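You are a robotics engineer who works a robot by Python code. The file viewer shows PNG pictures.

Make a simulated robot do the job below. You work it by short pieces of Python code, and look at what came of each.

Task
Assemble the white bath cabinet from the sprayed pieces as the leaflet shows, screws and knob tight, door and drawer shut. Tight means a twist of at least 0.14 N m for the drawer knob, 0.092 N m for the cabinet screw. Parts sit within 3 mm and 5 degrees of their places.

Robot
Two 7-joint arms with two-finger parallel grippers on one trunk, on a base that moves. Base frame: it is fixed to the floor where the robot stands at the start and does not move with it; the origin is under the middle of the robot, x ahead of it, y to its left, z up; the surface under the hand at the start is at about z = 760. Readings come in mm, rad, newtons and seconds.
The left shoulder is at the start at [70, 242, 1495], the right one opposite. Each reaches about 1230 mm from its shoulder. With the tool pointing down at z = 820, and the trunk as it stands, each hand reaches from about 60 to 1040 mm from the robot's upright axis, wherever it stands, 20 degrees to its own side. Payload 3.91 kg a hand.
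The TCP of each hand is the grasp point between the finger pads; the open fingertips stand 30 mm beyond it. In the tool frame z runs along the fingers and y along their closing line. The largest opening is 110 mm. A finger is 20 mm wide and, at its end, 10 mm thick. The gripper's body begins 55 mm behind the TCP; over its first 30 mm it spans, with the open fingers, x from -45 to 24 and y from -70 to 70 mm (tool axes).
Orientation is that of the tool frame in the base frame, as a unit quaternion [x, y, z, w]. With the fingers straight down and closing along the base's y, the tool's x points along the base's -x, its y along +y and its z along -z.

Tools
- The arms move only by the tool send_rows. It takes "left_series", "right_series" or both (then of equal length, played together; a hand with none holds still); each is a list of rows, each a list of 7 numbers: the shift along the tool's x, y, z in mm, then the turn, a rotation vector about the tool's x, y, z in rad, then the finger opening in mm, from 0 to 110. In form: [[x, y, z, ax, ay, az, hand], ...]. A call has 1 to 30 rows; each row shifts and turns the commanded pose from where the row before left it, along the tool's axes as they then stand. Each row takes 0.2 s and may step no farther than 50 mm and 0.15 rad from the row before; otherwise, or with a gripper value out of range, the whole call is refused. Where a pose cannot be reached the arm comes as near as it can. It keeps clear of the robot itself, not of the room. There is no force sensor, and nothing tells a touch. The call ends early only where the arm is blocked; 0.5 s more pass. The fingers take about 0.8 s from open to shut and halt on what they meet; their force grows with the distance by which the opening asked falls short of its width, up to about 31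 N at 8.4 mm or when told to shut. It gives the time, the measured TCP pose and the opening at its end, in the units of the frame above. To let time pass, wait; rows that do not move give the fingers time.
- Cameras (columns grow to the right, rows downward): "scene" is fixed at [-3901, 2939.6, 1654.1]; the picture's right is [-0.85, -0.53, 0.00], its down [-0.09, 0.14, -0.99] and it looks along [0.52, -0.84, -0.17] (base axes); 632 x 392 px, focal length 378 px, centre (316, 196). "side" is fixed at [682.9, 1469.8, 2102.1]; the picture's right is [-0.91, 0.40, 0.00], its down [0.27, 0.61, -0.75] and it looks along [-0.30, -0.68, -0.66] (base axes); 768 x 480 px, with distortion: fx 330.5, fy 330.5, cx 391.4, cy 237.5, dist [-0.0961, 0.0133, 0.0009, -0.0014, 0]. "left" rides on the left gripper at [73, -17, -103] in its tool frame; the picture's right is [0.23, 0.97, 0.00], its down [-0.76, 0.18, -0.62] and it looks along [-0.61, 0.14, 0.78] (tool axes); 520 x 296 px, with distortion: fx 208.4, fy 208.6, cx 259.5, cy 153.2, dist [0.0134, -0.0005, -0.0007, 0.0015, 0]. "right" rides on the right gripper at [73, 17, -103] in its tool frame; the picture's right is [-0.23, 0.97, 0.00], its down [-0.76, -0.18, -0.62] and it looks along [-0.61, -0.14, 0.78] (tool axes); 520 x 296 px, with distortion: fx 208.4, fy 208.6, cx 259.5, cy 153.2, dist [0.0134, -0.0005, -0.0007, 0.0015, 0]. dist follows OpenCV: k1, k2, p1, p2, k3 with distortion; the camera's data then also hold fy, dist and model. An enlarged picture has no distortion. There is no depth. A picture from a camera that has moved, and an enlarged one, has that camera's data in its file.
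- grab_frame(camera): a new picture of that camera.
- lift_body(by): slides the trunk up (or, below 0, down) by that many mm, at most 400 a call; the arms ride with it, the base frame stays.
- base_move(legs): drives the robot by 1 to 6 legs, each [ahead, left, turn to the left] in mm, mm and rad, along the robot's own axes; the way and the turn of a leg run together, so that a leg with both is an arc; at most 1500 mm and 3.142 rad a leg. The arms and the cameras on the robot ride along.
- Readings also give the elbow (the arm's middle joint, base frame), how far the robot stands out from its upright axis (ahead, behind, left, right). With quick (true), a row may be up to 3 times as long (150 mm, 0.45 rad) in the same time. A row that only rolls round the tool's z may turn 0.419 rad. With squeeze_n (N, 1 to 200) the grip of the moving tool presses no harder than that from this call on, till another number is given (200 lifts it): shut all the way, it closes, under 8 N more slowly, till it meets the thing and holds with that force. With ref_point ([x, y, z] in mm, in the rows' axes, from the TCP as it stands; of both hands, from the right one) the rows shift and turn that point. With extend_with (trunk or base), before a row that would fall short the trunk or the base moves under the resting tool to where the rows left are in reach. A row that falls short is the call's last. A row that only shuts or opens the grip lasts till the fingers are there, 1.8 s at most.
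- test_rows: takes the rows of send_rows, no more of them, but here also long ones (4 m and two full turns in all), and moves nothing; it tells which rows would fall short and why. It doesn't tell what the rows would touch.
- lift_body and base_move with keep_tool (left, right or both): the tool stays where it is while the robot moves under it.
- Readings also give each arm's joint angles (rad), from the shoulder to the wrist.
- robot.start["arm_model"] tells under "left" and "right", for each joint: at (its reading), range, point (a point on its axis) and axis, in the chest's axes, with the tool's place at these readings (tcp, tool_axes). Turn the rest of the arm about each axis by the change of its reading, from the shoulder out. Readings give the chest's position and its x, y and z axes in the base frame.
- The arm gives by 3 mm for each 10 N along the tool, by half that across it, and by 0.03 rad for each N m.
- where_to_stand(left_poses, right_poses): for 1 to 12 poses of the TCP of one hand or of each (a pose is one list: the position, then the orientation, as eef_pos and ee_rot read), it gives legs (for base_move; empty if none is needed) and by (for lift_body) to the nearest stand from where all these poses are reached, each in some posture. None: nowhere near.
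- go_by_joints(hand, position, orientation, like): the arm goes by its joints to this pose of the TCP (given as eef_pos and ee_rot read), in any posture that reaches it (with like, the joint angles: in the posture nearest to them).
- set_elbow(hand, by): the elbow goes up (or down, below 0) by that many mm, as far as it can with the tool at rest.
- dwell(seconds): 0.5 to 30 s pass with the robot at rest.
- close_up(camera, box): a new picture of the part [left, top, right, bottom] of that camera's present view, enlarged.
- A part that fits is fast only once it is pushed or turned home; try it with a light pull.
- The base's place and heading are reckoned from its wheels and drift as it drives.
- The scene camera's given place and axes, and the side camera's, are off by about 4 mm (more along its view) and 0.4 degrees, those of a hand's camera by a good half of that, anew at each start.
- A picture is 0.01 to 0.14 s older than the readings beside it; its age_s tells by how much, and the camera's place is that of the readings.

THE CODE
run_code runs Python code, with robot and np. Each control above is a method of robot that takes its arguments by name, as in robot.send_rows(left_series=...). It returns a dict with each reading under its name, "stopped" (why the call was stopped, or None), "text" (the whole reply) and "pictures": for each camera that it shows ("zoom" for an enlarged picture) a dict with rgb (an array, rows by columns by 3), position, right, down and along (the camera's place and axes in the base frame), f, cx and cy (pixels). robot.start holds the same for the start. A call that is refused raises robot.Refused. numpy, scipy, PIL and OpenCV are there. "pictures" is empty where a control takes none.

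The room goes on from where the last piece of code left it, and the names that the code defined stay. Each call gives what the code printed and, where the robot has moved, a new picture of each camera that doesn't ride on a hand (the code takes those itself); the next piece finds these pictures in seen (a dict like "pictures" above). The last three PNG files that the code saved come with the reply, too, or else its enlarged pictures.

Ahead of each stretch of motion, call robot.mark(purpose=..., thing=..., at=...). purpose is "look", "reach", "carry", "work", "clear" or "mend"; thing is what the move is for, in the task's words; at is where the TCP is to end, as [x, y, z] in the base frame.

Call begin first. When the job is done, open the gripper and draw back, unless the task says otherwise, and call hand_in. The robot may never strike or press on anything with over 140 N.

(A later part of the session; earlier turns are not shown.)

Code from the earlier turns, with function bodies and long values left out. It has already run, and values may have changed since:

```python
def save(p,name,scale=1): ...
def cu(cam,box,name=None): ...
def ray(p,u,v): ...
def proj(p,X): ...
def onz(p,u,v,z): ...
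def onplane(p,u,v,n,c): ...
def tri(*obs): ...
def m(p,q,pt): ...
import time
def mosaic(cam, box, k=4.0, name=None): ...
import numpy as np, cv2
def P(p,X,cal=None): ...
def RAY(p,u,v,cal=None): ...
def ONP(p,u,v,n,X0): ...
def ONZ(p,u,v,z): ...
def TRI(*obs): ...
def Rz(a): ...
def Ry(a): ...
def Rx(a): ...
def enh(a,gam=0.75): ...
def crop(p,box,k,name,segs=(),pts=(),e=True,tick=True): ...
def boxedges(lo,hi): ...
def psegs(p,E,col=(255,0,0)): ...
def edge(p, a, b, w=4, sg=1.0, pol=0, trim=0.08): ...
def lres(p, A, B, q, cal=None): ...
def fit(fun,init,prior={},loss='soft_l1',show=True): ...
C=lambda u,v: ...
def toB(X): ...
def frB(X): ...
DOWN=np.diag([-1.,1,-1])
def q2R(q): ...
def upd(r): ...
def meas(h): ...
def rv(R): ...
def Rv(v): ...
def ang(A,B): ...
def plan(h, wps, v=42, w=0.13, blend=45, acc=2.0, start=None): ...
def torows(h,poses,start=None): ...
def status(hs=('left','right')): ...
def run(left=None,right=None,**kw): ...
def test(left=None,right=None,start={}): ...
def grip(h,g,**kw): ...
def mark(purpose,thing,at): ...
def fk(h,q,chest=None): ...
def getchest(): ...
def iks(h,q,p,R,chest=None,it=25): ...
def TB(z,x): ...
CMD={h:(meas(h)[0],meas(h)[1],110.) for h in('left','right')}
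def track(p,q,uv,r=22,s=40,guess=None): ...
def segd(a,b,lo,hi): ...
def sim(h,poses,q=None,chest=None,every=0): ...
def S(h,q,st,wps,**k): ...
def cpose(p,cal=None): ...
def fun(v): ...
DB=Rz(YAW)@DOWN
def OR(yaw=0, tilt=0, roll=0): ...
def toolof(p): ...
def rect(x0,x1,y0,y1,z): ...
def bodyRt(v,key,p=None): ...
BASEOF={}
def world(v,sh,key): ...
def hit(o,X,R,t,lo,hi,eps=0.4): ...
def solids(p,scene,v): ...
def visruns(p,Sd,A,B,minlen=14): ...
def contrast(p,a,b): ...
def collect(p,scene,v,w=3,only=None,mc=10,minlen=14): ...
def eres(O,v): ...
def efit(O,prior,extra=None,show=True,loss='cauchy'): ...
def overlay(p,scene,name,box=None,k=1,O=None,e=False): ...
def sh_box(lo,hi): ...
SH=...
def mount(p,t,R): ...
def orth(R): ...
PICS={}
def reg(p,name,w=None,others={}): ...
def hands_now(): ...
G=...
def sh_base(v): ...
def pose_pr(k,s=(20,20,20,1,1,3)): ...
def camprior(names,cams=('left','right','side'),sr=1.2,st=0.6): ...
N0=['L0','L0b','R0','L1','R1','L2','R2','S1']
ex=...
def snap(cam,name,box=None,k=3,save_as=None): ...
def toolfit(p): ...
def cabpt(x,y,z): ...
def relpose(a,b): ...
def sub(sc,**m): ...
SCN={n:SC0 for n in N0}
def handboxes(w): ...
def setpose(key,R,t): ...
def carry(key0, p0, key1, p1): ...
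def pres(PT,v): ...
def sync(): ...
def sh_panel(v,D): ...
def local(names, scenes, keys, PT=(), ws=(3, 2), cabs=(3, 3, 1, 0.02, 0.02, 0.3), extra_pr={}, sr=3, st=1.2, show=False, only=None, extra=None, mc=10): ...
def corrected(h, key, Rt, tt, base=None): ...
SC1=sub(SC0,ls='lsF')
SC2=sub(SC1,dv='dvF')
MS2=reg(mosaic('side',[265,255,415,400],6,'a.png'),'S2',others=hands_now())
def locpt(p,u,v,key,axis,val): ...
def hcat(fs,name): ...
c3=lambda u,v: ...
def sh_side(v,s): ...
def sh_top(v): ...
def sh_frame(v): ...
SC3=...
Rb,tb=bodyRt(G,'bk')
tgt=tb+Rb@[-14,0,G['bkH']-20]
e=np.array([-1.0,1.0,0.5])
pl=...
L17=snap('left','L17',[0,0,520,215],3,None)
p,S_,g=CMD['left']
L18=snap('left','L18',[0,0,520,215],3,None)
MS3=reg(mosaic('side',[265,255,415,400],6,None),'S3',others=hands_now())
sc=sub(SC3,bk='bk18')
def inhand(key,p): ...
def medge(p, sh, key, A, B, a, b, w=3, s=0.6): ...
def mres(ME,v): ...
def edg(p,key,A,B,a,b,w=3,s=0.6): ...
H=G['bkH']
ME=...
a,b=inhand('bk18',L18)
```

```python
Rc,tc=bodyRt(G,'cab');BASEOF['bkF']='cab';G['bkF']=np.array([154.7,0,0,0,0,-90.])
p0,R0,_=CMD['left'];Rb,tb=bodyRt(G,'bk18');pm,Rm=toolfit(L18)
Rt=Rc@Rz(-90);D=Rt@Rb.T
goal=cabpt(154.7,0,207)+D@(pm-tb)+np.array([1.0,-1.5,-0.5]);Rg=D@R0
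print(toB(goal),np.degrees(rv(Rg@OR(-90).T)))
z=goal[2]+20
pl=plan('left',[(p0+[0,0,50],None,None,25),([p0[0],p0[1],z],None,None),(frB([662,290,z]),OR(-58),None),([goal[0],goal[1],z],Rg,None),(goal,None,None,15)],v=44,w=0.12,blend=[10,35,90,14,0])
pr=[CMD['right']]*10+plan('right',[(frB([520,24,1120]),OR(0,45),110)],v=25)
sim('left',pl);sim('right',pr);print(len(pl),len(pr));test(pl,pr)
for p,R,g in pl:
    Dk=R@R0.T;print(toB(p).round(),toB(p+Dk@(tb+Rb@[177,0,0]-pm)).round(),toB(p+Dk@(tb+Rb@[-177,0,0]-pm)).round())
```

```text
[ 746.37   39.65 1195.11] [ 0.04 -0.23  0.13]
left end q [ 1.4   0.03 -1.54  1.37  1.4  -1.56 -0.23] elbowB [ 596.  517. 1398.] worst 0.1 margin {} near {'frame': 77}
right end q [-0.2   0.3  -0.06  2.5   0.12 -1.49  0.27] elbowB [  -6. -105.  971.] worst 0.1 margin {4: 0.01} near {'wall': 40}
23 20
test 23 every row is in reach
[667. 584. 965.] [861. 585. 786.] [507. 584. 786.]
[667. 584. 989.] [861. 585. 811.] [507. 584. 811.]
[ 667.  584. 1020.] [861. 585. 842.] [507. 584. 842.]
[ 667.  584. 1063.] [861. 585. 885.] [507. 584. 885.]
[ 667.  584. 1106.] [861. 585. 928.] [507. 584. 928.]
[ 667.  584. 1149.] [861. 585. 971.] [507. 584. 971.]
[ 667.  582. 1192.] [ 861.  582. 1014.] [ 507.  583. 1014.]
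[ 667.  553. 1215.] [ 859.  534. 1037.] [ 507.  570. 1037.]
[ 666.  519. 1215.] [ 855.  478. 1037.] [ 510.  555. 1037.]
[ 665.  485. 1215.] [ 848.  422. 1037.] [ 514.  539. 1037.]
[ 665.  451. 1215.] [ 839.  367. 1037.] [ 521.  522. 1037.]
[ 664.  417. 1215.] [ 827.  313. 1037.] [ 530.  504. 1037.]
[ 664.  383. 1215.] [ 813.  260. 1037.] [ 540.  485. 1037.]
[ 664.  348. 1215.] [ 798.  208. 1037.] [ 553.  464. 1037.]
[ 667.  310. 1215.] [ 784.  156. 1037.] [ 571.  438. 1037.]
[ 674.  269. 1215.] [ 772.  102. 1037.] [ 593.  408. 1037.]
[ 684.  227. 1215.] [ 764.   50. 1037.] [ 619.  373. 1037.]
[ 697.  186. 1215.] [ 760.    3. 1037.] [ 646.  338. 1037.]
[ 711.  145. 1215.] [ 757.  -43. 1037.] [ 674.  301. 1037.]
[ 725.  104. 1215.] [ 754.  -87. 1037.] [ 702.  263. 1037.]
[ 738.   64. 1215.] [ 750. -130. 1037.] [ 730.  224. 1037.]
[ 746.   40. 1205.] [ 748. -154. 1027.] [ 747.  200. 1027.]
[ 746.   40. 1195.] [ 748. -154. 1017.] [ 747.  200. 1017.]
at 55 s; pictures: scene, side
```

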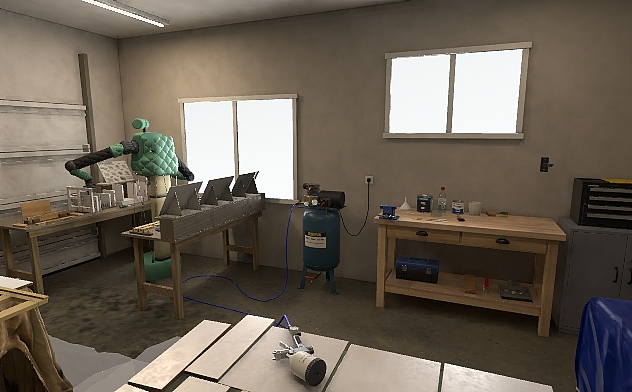

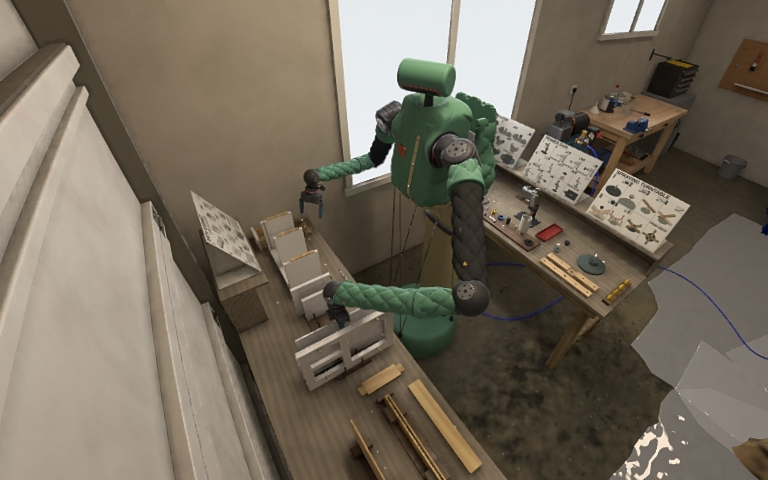

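```python
pr=[CMD['right']]*10+plan('right',[(frB([560,24,1095]),OR(0,45),44)],v=25)
sim('right',pr)
mark('carry','back panel',goal)
run(pl,pr)
L19=snap('left','L19',[0,0,520,215],3,None);R19=snap('right','R19',[60,0,460,215],4,None)
G['bk19']=G['bk18'].copy();carry('bk18',L18,'bk19',L19);print(relpose('bk19','cab'))
sc=sub(SC3,bk='bk19')
overlay(L19,sc,'a.png');overlay(R19,sc,'b.png')
```

```text
right end q [-0.15  0.29 -0.07  2.4   0.11 -1.44  0.26] elbowB [ 18. -97. 966.] worst 0.1 margin {4: 0.11} near {'wall': 40}
t 61.0 rows 23
left pos [ 728.9  164.4 1197.4] B [ 746.04   41.84 1197.4 ] err [-0.69  2.11  2.29] rot err mrad [-3.5  3.8  6.1] w 6.0 q [1.401, 0.042, -1.543, 1.408, 1.393, -1.557, -0.194] elbow [502.0, 617.7, 1404.7]
right pos [ 548.2  117.1 1097.8] B [ 560.01   25.01 1097.8 ] err [-0.16  1.    2.8 ] rot err mrad [1.3 0.2 3.9] w 43.9 q [-0.182, 0.271, -0.059, 2.417, 0.105, -1.422, 0.236] elbow [17.4, -83.6, 975.3]
(array([154.73,  -1.1 , 207.72]), array([ -0.36,  -0.32, -89.73]))
at 61 s; pictures: scene, side, a.png, b.png
```

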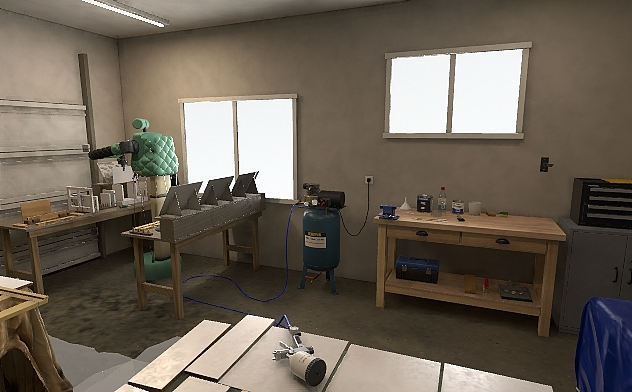

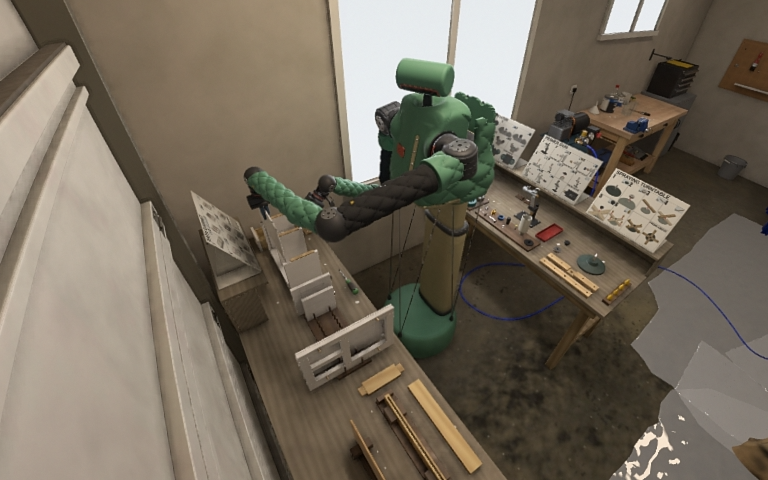

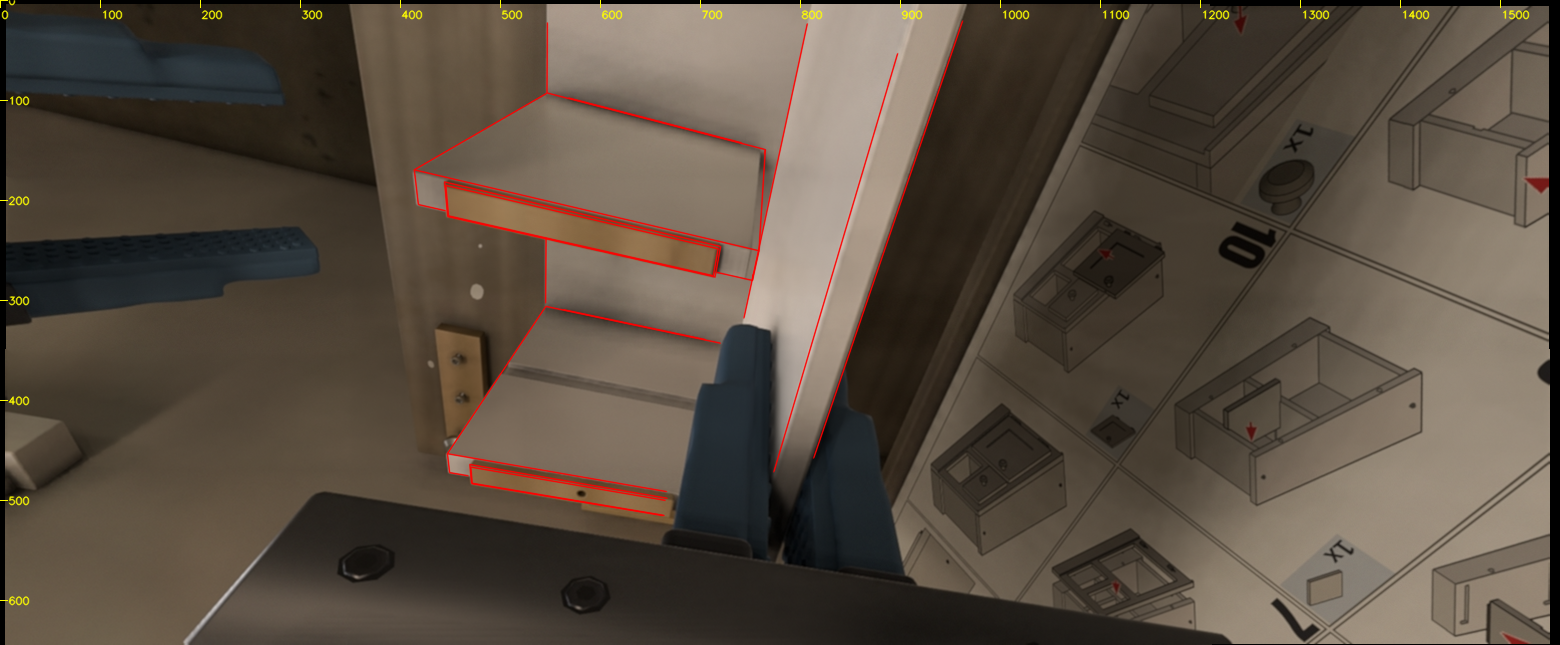

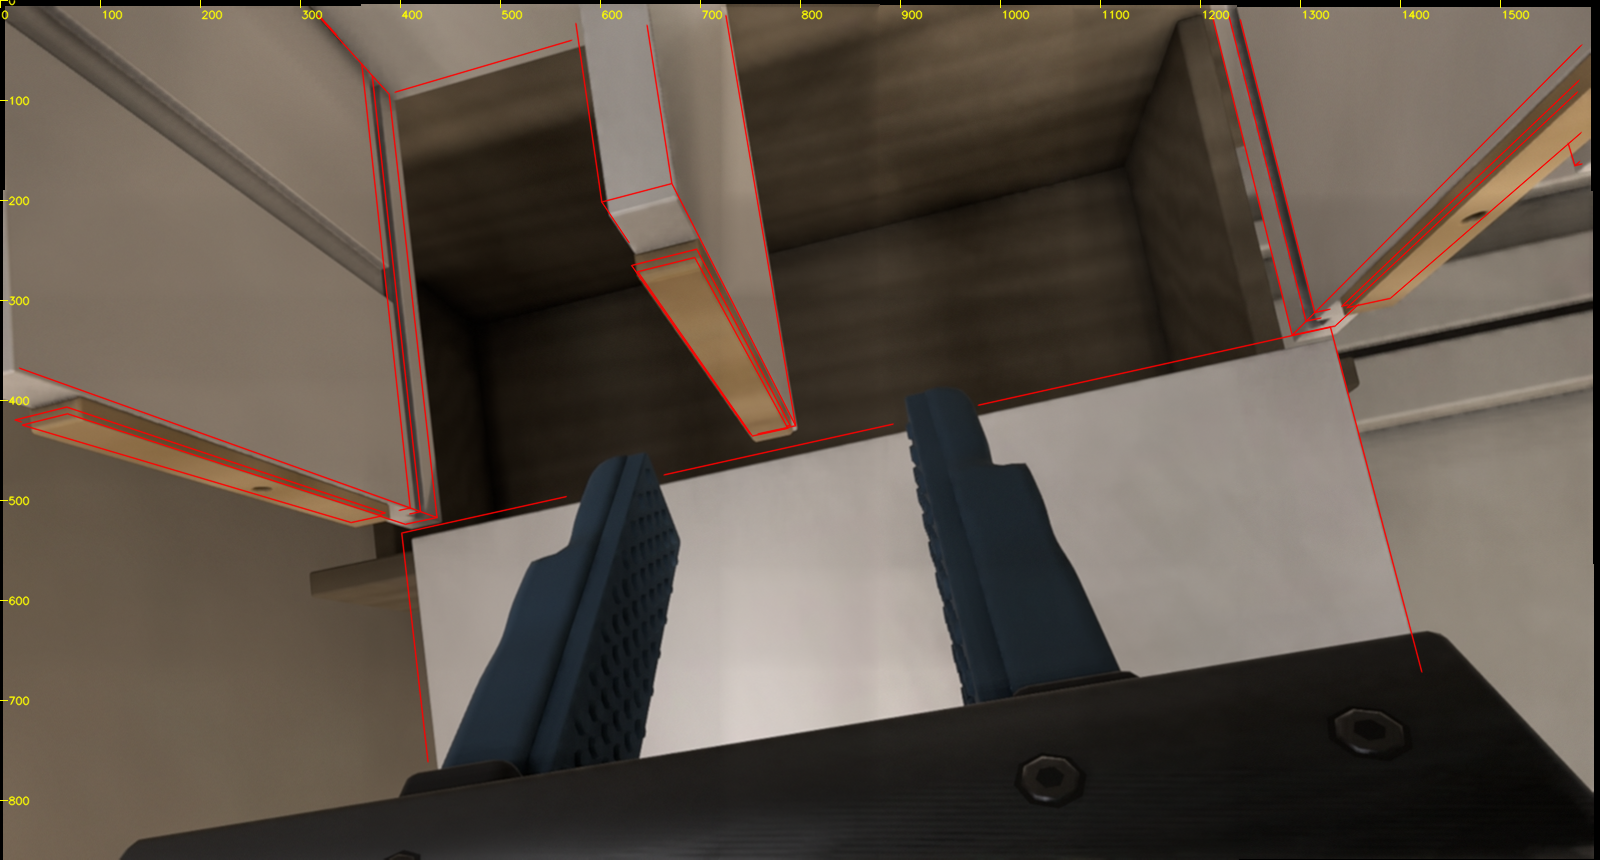

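```python
LF=mosaic('left',[280,0,520,296],5,None);LF['id']='LF'
o=LF
# leaflet plane from three grid corners is not needed: rectify by the printed grid
save(LF,'a.png')
sc19=sub(SC3,bk='bk19')
local(['R19'],[sc19],{},ws=(12,6,3),only=['cab','lsF','dvF','rsF'],sr=6,st=3,show=True)
local(['L19'],[sc19],{},ws=(4,2),only=['cab','lsF','dvF','rsF'],show=True)
overlay(R19,sc19,'b.png')
```

```text
dp_R19 [-1.87, 0.16, -1.4, -1.84, -0.37, -2.02] +- [0.32, 0.58, 0.37, 0.15, 0.12, 0.14]
rms 1.56 max 6.29
dp_L19 [2.39, -0.83, 1.02, 0.09, 0.45, 1.12] +- [1.42, 1.13, 1.14, 0.5, 0.41, 0.56]
rms 1.42 max 3.64
at 61 s; pictures: a.png, b.png
```

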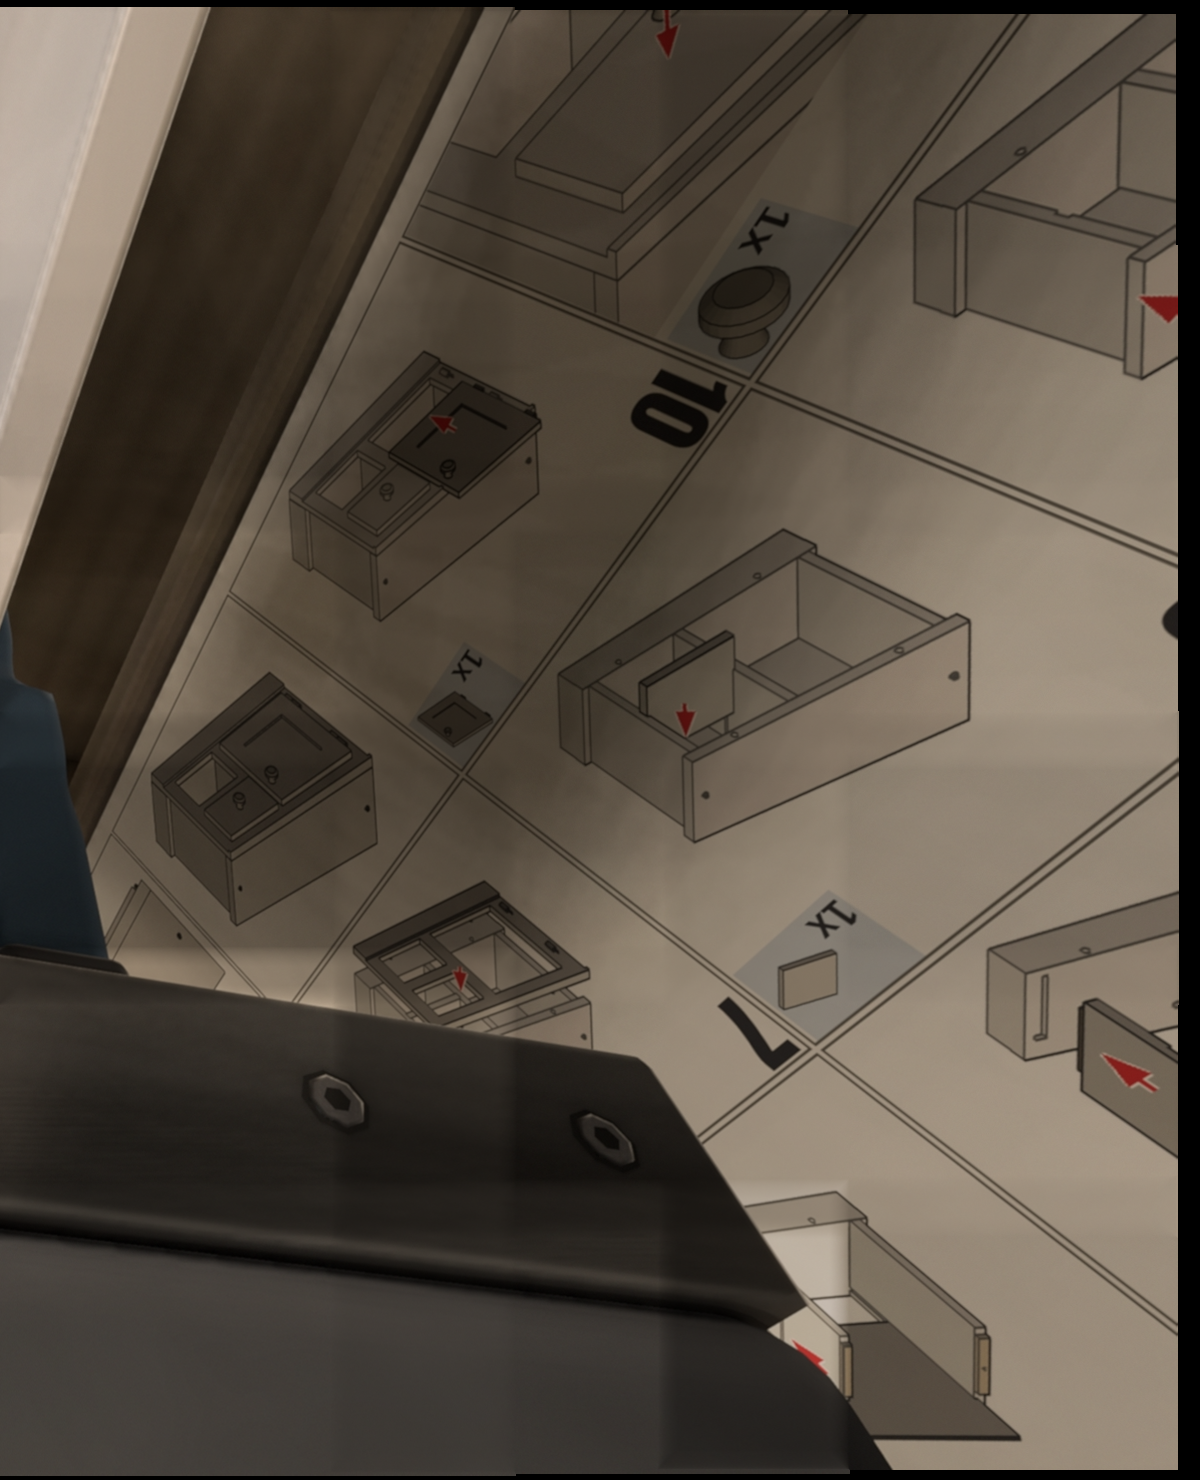

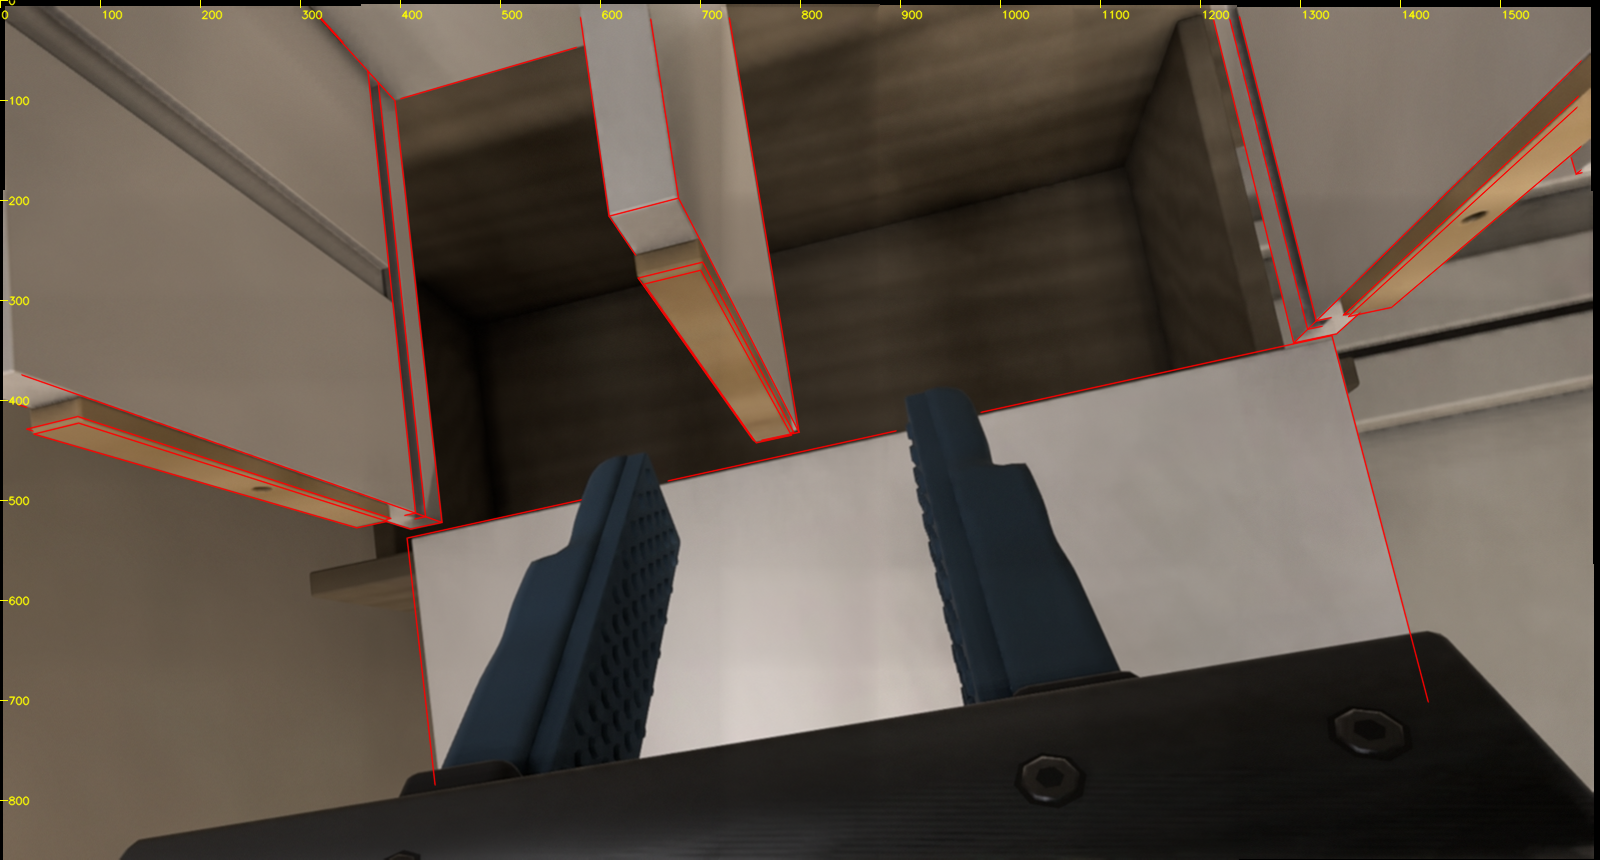

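```python
def toolfit(p,v=None):
    t,R=toolof(p);d=(v or G)['dp_'+p['id']];o=np.array(p['position'],float);D=Rv(d[:3]*1e-3)
    return o+d[3:]+D@(t-o),D@R
def midplane(v,key,p):
    t,R=toolfit(p,v);Rb,tb=bodyRt(v,key);a=Rb.T@(t-tb);n=R.T@Rb[:,1]
    return np.array([a[1]/0.15,n[0]*1e3/1.0,n[2]*1e3/1.0])
SCN.update(L9=SC1,L10=sub(SC1,dv='dv10'),L11=sub(SC1,dv='dv11'),R11=sub(SC1,dv='dv11'),L13=SC2,L14=sub(SC2,rs='rs14'),L15=sub(SC2,rs='rs15'),R15=sub(SC2,rs='rs15'),S2=[s for s in SC3 if s[0] not in('top','frame')],L19=sc19,R19=sc19)
names=N0+['L3','L4','L5','R5','L9','L10','L11','R11','L13','L14','L15','R15','S2','L19','R19']
carry('bk18',L18,'bk19',L19)
L19_ME=[edg(L19,'bk19',[-100,-3,0],[100,-3,0],(808,15),(746,315),w=4),edg(L19,'bk19',[-100,3,H-1],[100,3,H-1],(964,12),(846,368),w=4)]
R19_ME=[edg(R19,'bk19',lambda v:[v['bkW']/2,-3,10],lambda v:[v['bkW']/2,-3,100],(413,545),(437,760),w=4),edg(R19,'bk19',lambda v:[-v['bkW']/2,-3,10],lambda v:[-v['bkW']/2,-3,100],(1335,345),(1408,620),w=4),
 edg(R19,'bk19',[-100,-3,0],[100,-3,0],(420,537),(570,503),w=4),edg(R19,'bk19',[-100,-3,0],[100,-3,0],(990,412),(1280,348),w=4)]
OG=[]
for n in names: OG+=collect(PICS[n],SCN[n],G,w=2,only=[k for s,k in SCN[n] if k not in('bk19','tp','fr')])
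pr=camprior(names,sr=2,st=0.6);pr['drift']=([3.7,3.4,8],[1,1,2])
for k in 'D Dd W Hb ym yd m0 m1 mw T H tl t0 t1 doT doW doH shT shA shB bkW bkT bkH g0 g1'.split(): pr[k]=(G[k],2)
pr['W']=(400,0.3);pr['H']=(200,.3);pr['D']=(170,.4)
for k in('ls','dv','rs','do','sh','bk'): pr[k]=(G[k]*[1,1,1,0,0,0],[20,20,20,.1,.05,2])
for k in('ls4','ls5','dv10','dv11','rs14','rs15'): pr[k]=(G[k].copy(),[3,3,3,.5,.5,.5])
for k in('lsF','dvF','rsF'): pr[k]=(G[k].copy(),[.4,.3,.1,.1,.05,.2])
pr['bk19']=(G['bk19'].copy(),[3,3,2,.5,.5,.5])
pr['cab']=(G['cab']*[1,1,1,0,0,0],[20,20,20,.03,.03,2])
HELD=[('ls4','L4'),('ls5','L5'),('dv10','L10'),('dv11','L11'),('rs14','L14'),('rs15','L15'),('bk19','L19')]
exg=lambda v:ex(v)+[midplane(v,k,PICS[n]) for k,n in HELD]+mres(L19_ME+R19_ME,v)
t0=time.time();efit(OG,pr,exg,show=True);sync();print(len(OG),time.time()-t0)
print(relpose('bk19','cab'),G['bk19'])
Rb,tb=bodyRt(G,'bk19');Rc,tc=bodyRt(G,'cab')
for s in(-1,1):print(Rc.T@(tb+Rb@[s*G['bkW']/2,0,0]-tc))
overlay(R19,sc19,'a.png',box=[370,480,470,570],k=6);overlay(R19,sc19,'b.png',box=[1270,280,1370,370],k=6)
```

```text
left [1.68, 1.5, 0.66, 0.08, -1.64, -3.44] +- [0.78, 0.48, 0.54, 0.15, 0.67, 0.74]
right [-1.91, 2.16, 1.18, 1.19, -0.62, 2.17] +- [1.17, 1.19, 1.02, 0.47, 0.78, 0.74]
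side [-4.85, 1.38, -1.55, 1.89, -0.85, -0.36] +- [0.71, 0.94, 1.06, 1.57, 1.28, 1.58]
dp_L0 [0.69, 0.49, -0.99, -0.11, -0.05, -0.03] +- [0.62, 0.81, 1.05, 0.41, 0.39, 0.23]
dp_L0b [0.59, 1.01, -0.35, -0.08, -0.09, 0.12] +- [0.92, 1.15, 1.08, 0.44, 0.41, 0.42]
dp_R0 [1.09, -1.23, -0.68, 0.34, 0.21, 0.14] +- [1.75, 1.91, 1.43, 0.58, 0.52, 0.58]
dp_L1 [-0.46, 0.62, -0.49, -0.48, 0.78, 0.64] +- [0.57, 0.82, 0.66, 0.26, 0.29, 0.22]
dp_R1 [-1.14, -1.49, -0.05, 0.46, -0.4, 0.05] +- [1.73, 1.91, 1.27, 0.59, 0.54, 0.57]
dp_L2 [1.1, -1.28, 1.7, 0.19, 0.66, -0.26] +- [0.76, 1.16, 0.78, 0.3, 0.3, 0.25]
dp_R2 [-1.42, 1.27, 2.59, -0.09, 1.2, -0.07] +- [1.19, 1.35, 1.08, 0.44, 0.47, 0.48]
dp_L3 [0.83, 2.18, 2.09, -0.21, 0.46, -0.22] +- [0.88, 1.77, 1.04, 0.27, 0.28, 0.23]
dp_L4 [0.12, 1.52, -0.62, 0.54, 0.62, -0.41] +- [0.97, 1.19, 0.88, 0.26, 0.29, 0.22]
dp_L5 [-0.6, -1.53, -0.67, 0.15, -0.19, 0.1] +- [1.01, 1.22, 0.83, 0.37, 0.39, 0.26]
dp_R5 [0.62, 0.6, 0.71, -0.55, -0.34, 0.12] +- [1.15, 1.27, 1.03, 0.46, 0.42, 0.44]
dp_L9 [-0.11, -1.09, 2.35, -0.09, -0.52, -0.09] +- [0.74, 1.44, 1.0, 0.25, 0.26, 0.23]
dp_L10 [1.94, -0.62, 1.87, 0.43, -0.49, 0.35] +- [0.84, 1.4, 1.0, 0.43, 0.28, 0.25]
dp_L11 [-1.38, 0.38, -1.44, -0.57, 0.68, 0.45] +- [1.12, 1.21, 0.85, 0.43, 0.46, 0.3]
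dp_R11 [0.72, 0.16, -0.69, 0.35, -0.17, -0.01] +- [1.12, 1.2, 1.02, 0.41, 0.4, 0.43]
dp_L13 [1.36, -0.72, 1.16, -0.18, -0.59, -0.51] +- [0.71, 1.54, 0.9, 0.25, 0.25, 0.26]
dp_L14 [-1.55, -0.82, 0.61, 0.61, -0.3, 0.01] +- [0.97, 1.41, 0.86, 0.43, 0.29, 0.29]
dp_L15 [-5.12, 1.04, 0.75, -0.85, -0.45, -0.28] +- [1.3, 1.6, 1.25, 0.62, 0.43, 0.41]
dp_R15 [1.86, -0.38, -0.85, 0.27, 0.29, -0.49] +- [1.18, 1.25, 1.09, 0.4, 0.4, 0.51]
dp_L19 [0.02, -0.47, 1.02, 0.56, -0.18, 0.28] +- [1.3, 1.12, 1.29, 0.56, 0.51, 0.45]
dp_R19 [-2.27, 1.35, -0.75, -1.19, -0.07, -0.65] +- [1.08, 1.24, 1.11, 0.64, 0.39, 0.51]
drift [3.85, 3.59, 8.6] +- [0.45, 0.44, 1.0]
D 169.7 +- 0.12
Dd 150.72 +- 0.28
W 400.08 +- 0.22
Hb 50.35 +- 0.19
ym 180.02 +- 0.11
yd -20.07 +- 0.1
m0 14.42 +- 0.1
m1 135.12 +- 0.14
mw 15.57 +- 0.07
T 14.86 +- 0.03
H 199.79 +- 0.18
tl 7.24 +- 0.05
t0 14.59 +- 0.07
t1 134.33 +- 0.14
doT 15.04 +- 0.08
doW 190.02 +- 0.2
doH 185.42 +- 0.23
shT 14.74 +- 0.06
shA 151.25 +- 0.2
shB 150.7 +- 0.29
bkW 353.16 +- 0.43
bkT 5.96 +- 0.07
bkH 198.33 +- 0.42
g0 151.44 +- 0.3
g1 157.98 +- 0.31
ls [594.79, 533.13, 784.23, 0.02, 0.04, 0.3] +- [0.59, 0.31, 0.84, 0.04, 0.04, 0.06]
dv [604.91, 480.94, 783.79, 0.01, 0.03, 0.26] +- [0.58, 0.29, 0.84, 0.04, 0.04, 0.06]
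rs [595.12, 428.96, 784.35, 0.02, 0.04, 0.25] +- [0.56, 0.28, 0.84, 0.03, 0.03, 0.05]
do [591.13, 324.78, 777.08, -0.02, -0.02, 0.17] +- [0.54, 0.28, 0.84, 0.04, 0.04, 0.05]
sh [604.69, 376.85, 777.18, -0.01, -0.02, 0.29] +- [0.55, 0.28, 0.87, 0.04, 0.04, 0.05]
bk [679.28, 585.78, 777.69, 0.04, 0.0, 0.26] +- [0.68, 0.37, 0.93, 0.07, 0.04, 0.06]
ls4 [596.84, 533.06, 784.49, 0.14, -0.33, 0.16] +- [1.31, 0.35, 0.93, 0.06, 0.35, 0.07]
ls5 [591.71, 203.72, 825.26, 0.07, -0.09, -0.05] +- [0.88, 0.3, 0.89, 0.06, 0.21, 0.06]
dv10 [605.69, 481.85, 783.55, 0.21, -0.06, 0.45] +- [1.32, 0.32, 0.9, 0.05, 0.35, 0.07]
dv11 [591.19, 3.15, 825.3, -0.21, 0.22, -0.04] +- [0.58, 0.34, 0.87, 0.07, 0.11, 0.06]
rs14 [595.76, 428.66, 784.54, -0.04, -0.11, 0.36] +- [1.09, 0.31, 0.94, 0.06, 0.28, 0.07]
rs15 [591.71, -156.71, 825.64, -0.22, 0.17, 0.28] +- [0.69, 0.37, 0.96, 0.07, 0.19, 0.08]
lsF [-0.45, 179.81, -0.03, -0.1, -0.01, -0.06] +- [0.24, 0.22, 0.09, 0.06, 0.04, 0.09]
dvF [-0.11, -20.18, 0.02, -0.02, 0.06, 0.04] +- [0.13, 0.17, 0.09, 0.06, 0.05, 0.06]
rsF [0.11, -180.02, -0.01, 0.06, -0.01, 0.05] +- [0.24, 0.25, 0.09, 0.06, 0.04, 0.1]
bk19 [746.83, 24.05, 1020.08, 0.06, -0.34, -89.48] +- [0.5, 0.39, 0.85, 0.08, 0.07, 0.09]
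cab [591.51, 23.69, 811.63, 0.01, -0.01, 0.2] +- [0.49, 0.3, 0.82, 0.03, 0.03, 0.04]
rms 1.21 max 6.27
692 131.75686073303223
(array([155.37,  -0.14, 208.42]), array([ -0.24,  -0.31, -89.68])) [ 746.83   24.05 1020.08    0.06   -0.34  -89.48]
[154.39 176.43 207.34]
[ 156.35 -176.71  209.5 ]
at 61 s; pictures: a.png, b.png
```

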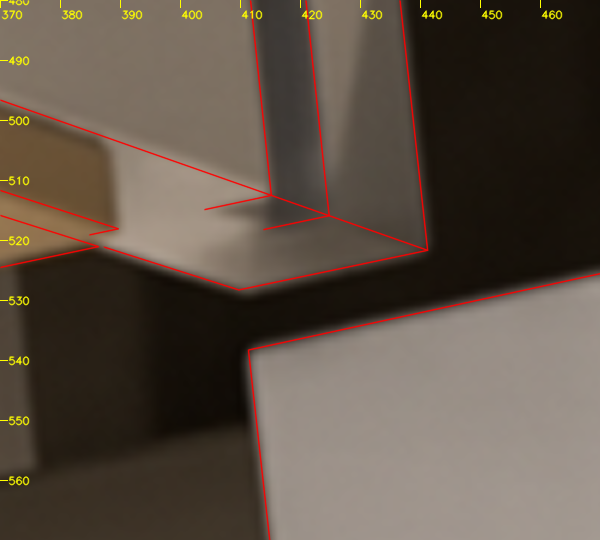

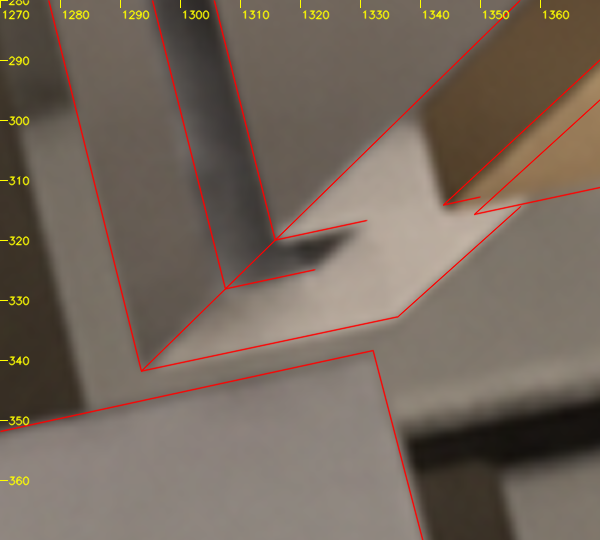

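```python
Rc,tc=bodyRt(G,'cab')
p1,S1=corrected('left','bk19',Rc@Rz(-89.92),cabpt(154.55,0,203.2));print(toB(p1-CMD['left'][0]),np.degrees(rv(S1@CMD['left'][1].T)))
run(plan('left',[(p1,S1,None,5)]))
def bkmeas(n,prev,prevL,prevR):
    Lp=snap('left','L%d'%n,[100,0,340,200],3,None);Rp=snap('right','R%d'%n,[60,0,460,215],4,None)
    k='bk%d'%n;G[k]=G[prev].copy();G['dp_R%d'%n]=G['dp_'+prevR['id']].copy();sync()
    carry(prev,prevL,k,Lp);sc=sub(SC3,bk=k)
    local([Lp['id'],Rp['id']],[sc]*2,{},ws=(5,2),only=['cab','lsF','dvF','rsF'])
    carry(prev,prevL,k,Lp)
    O=local([Lp['id'],Rp['id']],[sc]*2,{k:[1,1.5,1.5,.1,.2,.1]},ws=(4,2),only=['cab','lsF','dvF','rsF',k])
    Rb,tb=bodyRt(G,k);print(G[k],relpose(k,'cab'))
    for s in(-1,1):print(Rc.T@(tb+Rb@[s*G['bkW']/2,0,0]-tc))
    overlay(Rp,sc,'a.png',O=O);overlay(Lp,sc,'b.png',O=O)
    return Lp,Rp
L20,R20=bkmeas(20,'bk19',L19,R19)
```

```text
[-0.6  -0.93 -5.13] [ 0.34  0.11 -0.24]
t 61.8 rows 2
left pos [ 728.2  163.6 1191.1] B [ 745.21   41.17 1191.1 ] err [-0.95  2.32  1.12] rot err mrad [-5.2  3.7  1.8] w 6.0 q [1.396, 0.04, -1.548, 1.405, 1.389, -1.555, -0.204] elbow [503.7, 616.7, 1404.7]
[ 746.43   24.81 1014.72   -0.05   -0.06  -90.  ] (array([154.96,   0.62, 203.06]), array([ -0.1 ,  -0.01, -90.2 ]))
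[155.59 177.19 202.84]
[ 154.33 -175.96  203.27]
at 62 s; pictures: scene, side, a.png, b.png
```

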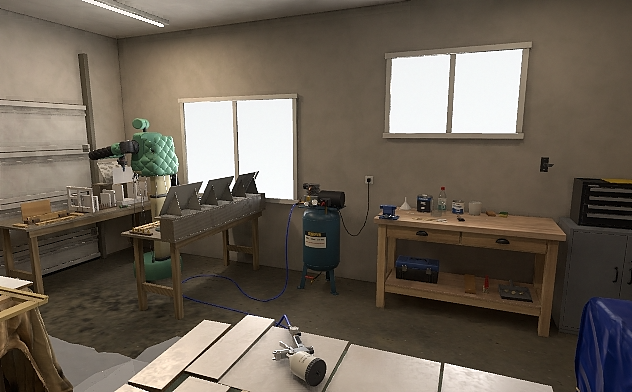

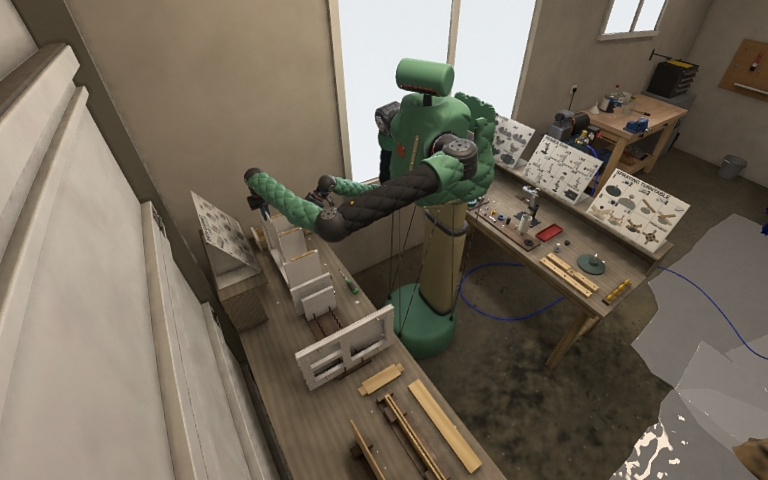

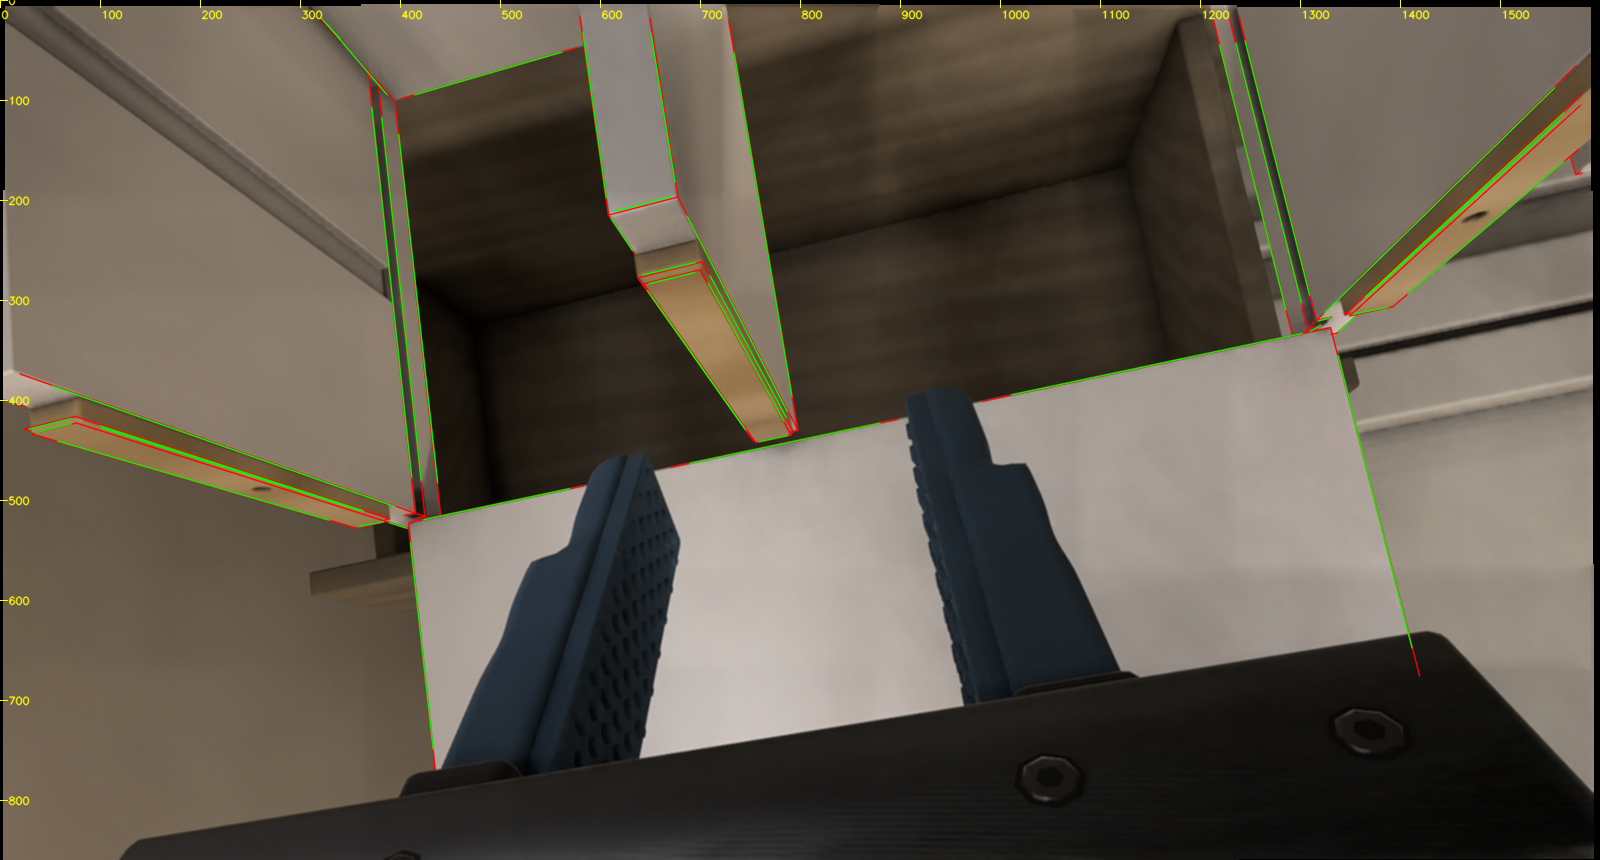

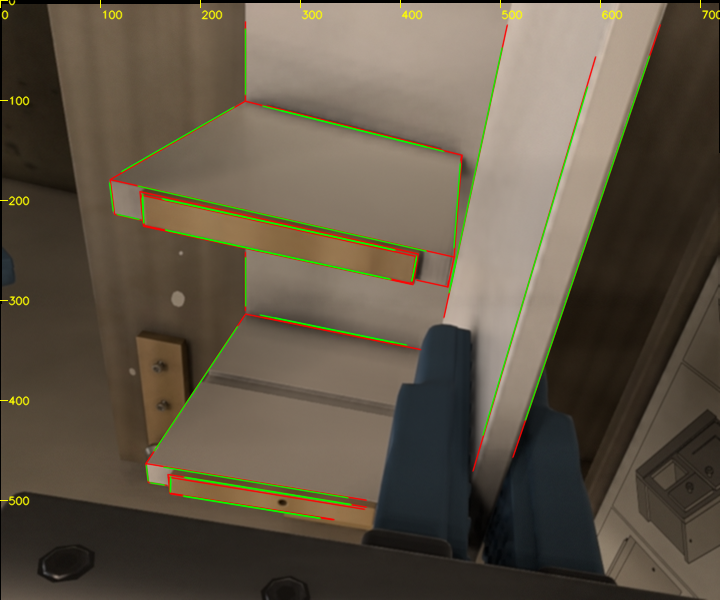

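```python
p,S_,g=CMD['left'];p1=p+frB([-0.35,-0.6,-1]);S1=Rz(0.17)@S_
mark('work','back panel',p1-[0,0,202])
run(plan('left',[(p1,S1,None,3),(p1-[0,0,11],None,None,3.5)],blend=0.5))
L21,R21=bkmeas(21,'bk20',L20,R20)
```

```text
t 63.0 rows 4
left pos [ 727.3  162.7 1180.7] B [ 744.18   40.43 1180.7 ] err [-1.61  2.07  2.72] rot err mrad [-27.5  -1.1   1.6] w 5.5 q [1.379, 0.045, -1.546, 1.405, 1.377, -1.531, -0.206] elbow [501.1, 618.3, 1392.7]
[ 745.09   16.49 1004.26   -0.05   -2.63  -90.04] (array([153.6 ,  -7.7 , 192.61]), array([ -2.13,  -2.03, -90.22]))
[154.34 168.69 184.46]
[ 152.85 -184.08  200.75]
at 63 s; pictures: scene, side, a.png, b.png
```

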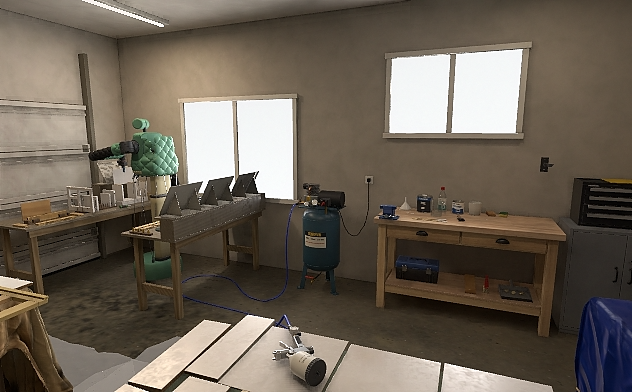

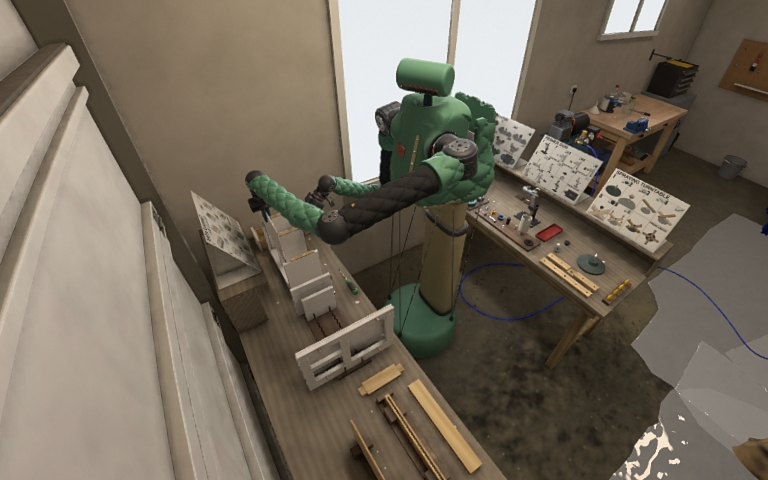

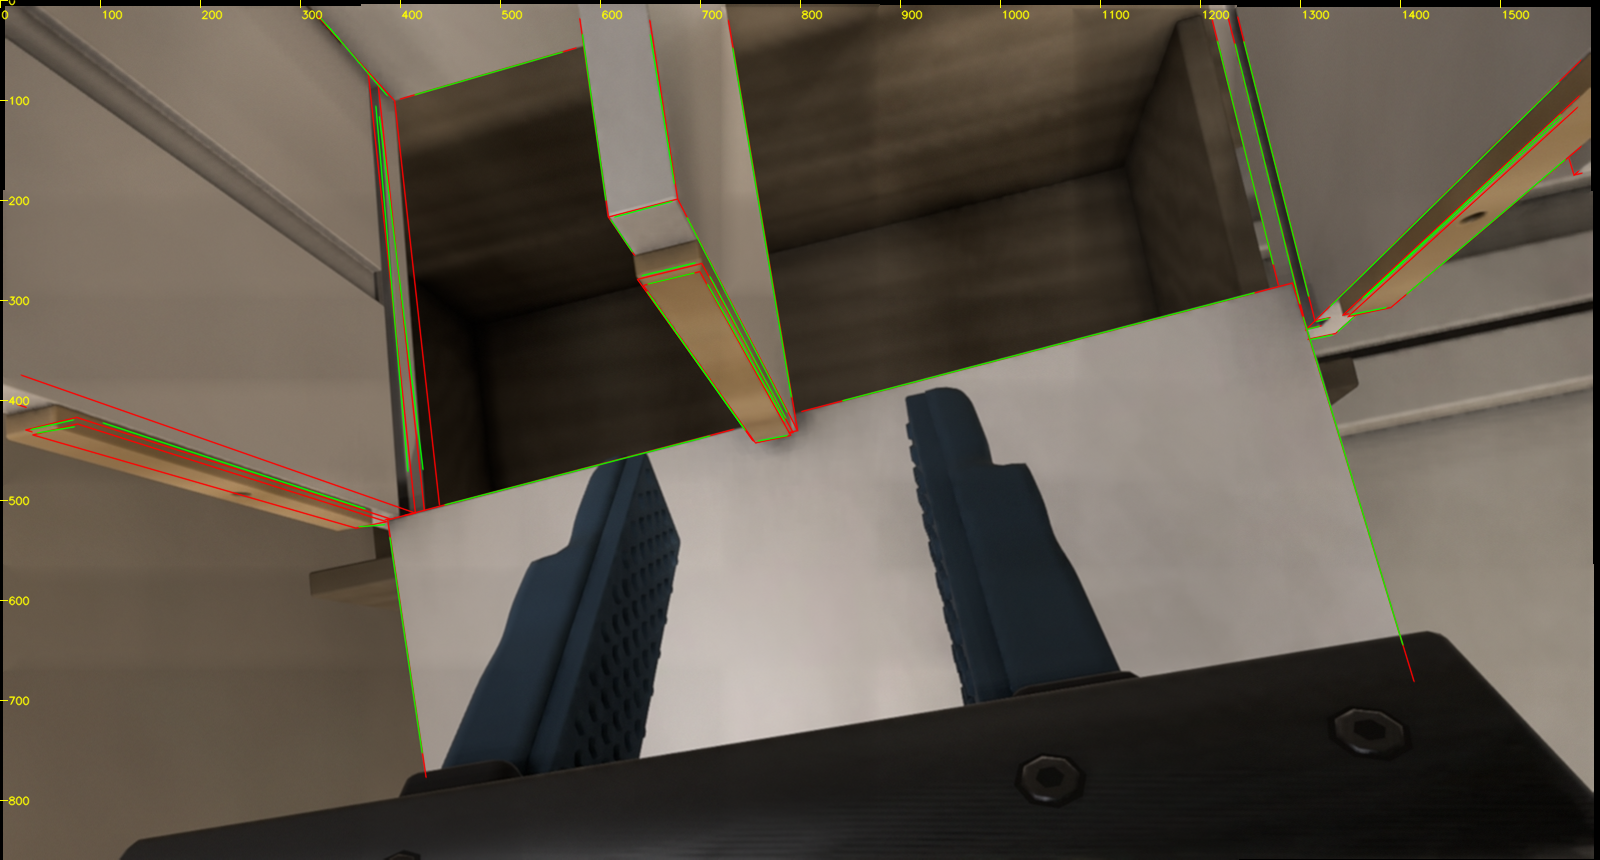

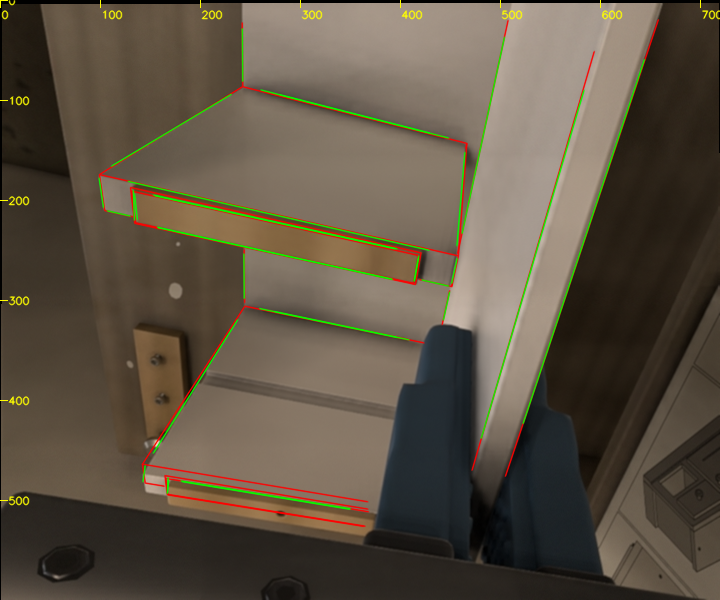

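```python
p,S_,g=CMD['left']
mark('mend','back panel',p+[0,0,16])
run(plan('left',[(p+[0,0,16],None,None,3.5)]))
L22,R22=bkmeas(22,'bk21',L21,R21)
```

```text
t 64.3 rows 5
left pos [ 728.   162.3 1196.5] B [ 744.8    39.92 1196.5 ] err [-0.91  1.67  2.52] rot err mrad [0.6 1.3 0.1] w 5.6 q [1.408, 0.037, -1.555, 1.407, 1.401, -1.557, -0.195] elbow [505.3, 615.9, 1409.9]
[ 744.82   19.74 1019.32   -0.     -1.27  -89.98] (array([153.34,  -4.45, 207.66]), array([ -1.02,  -1.  , -90.17]))
[153.89 172.09 203.69]
[ 152.79 -180.98  211.63]
at 65 s; pictures: scene, side, a.png, b.png
```

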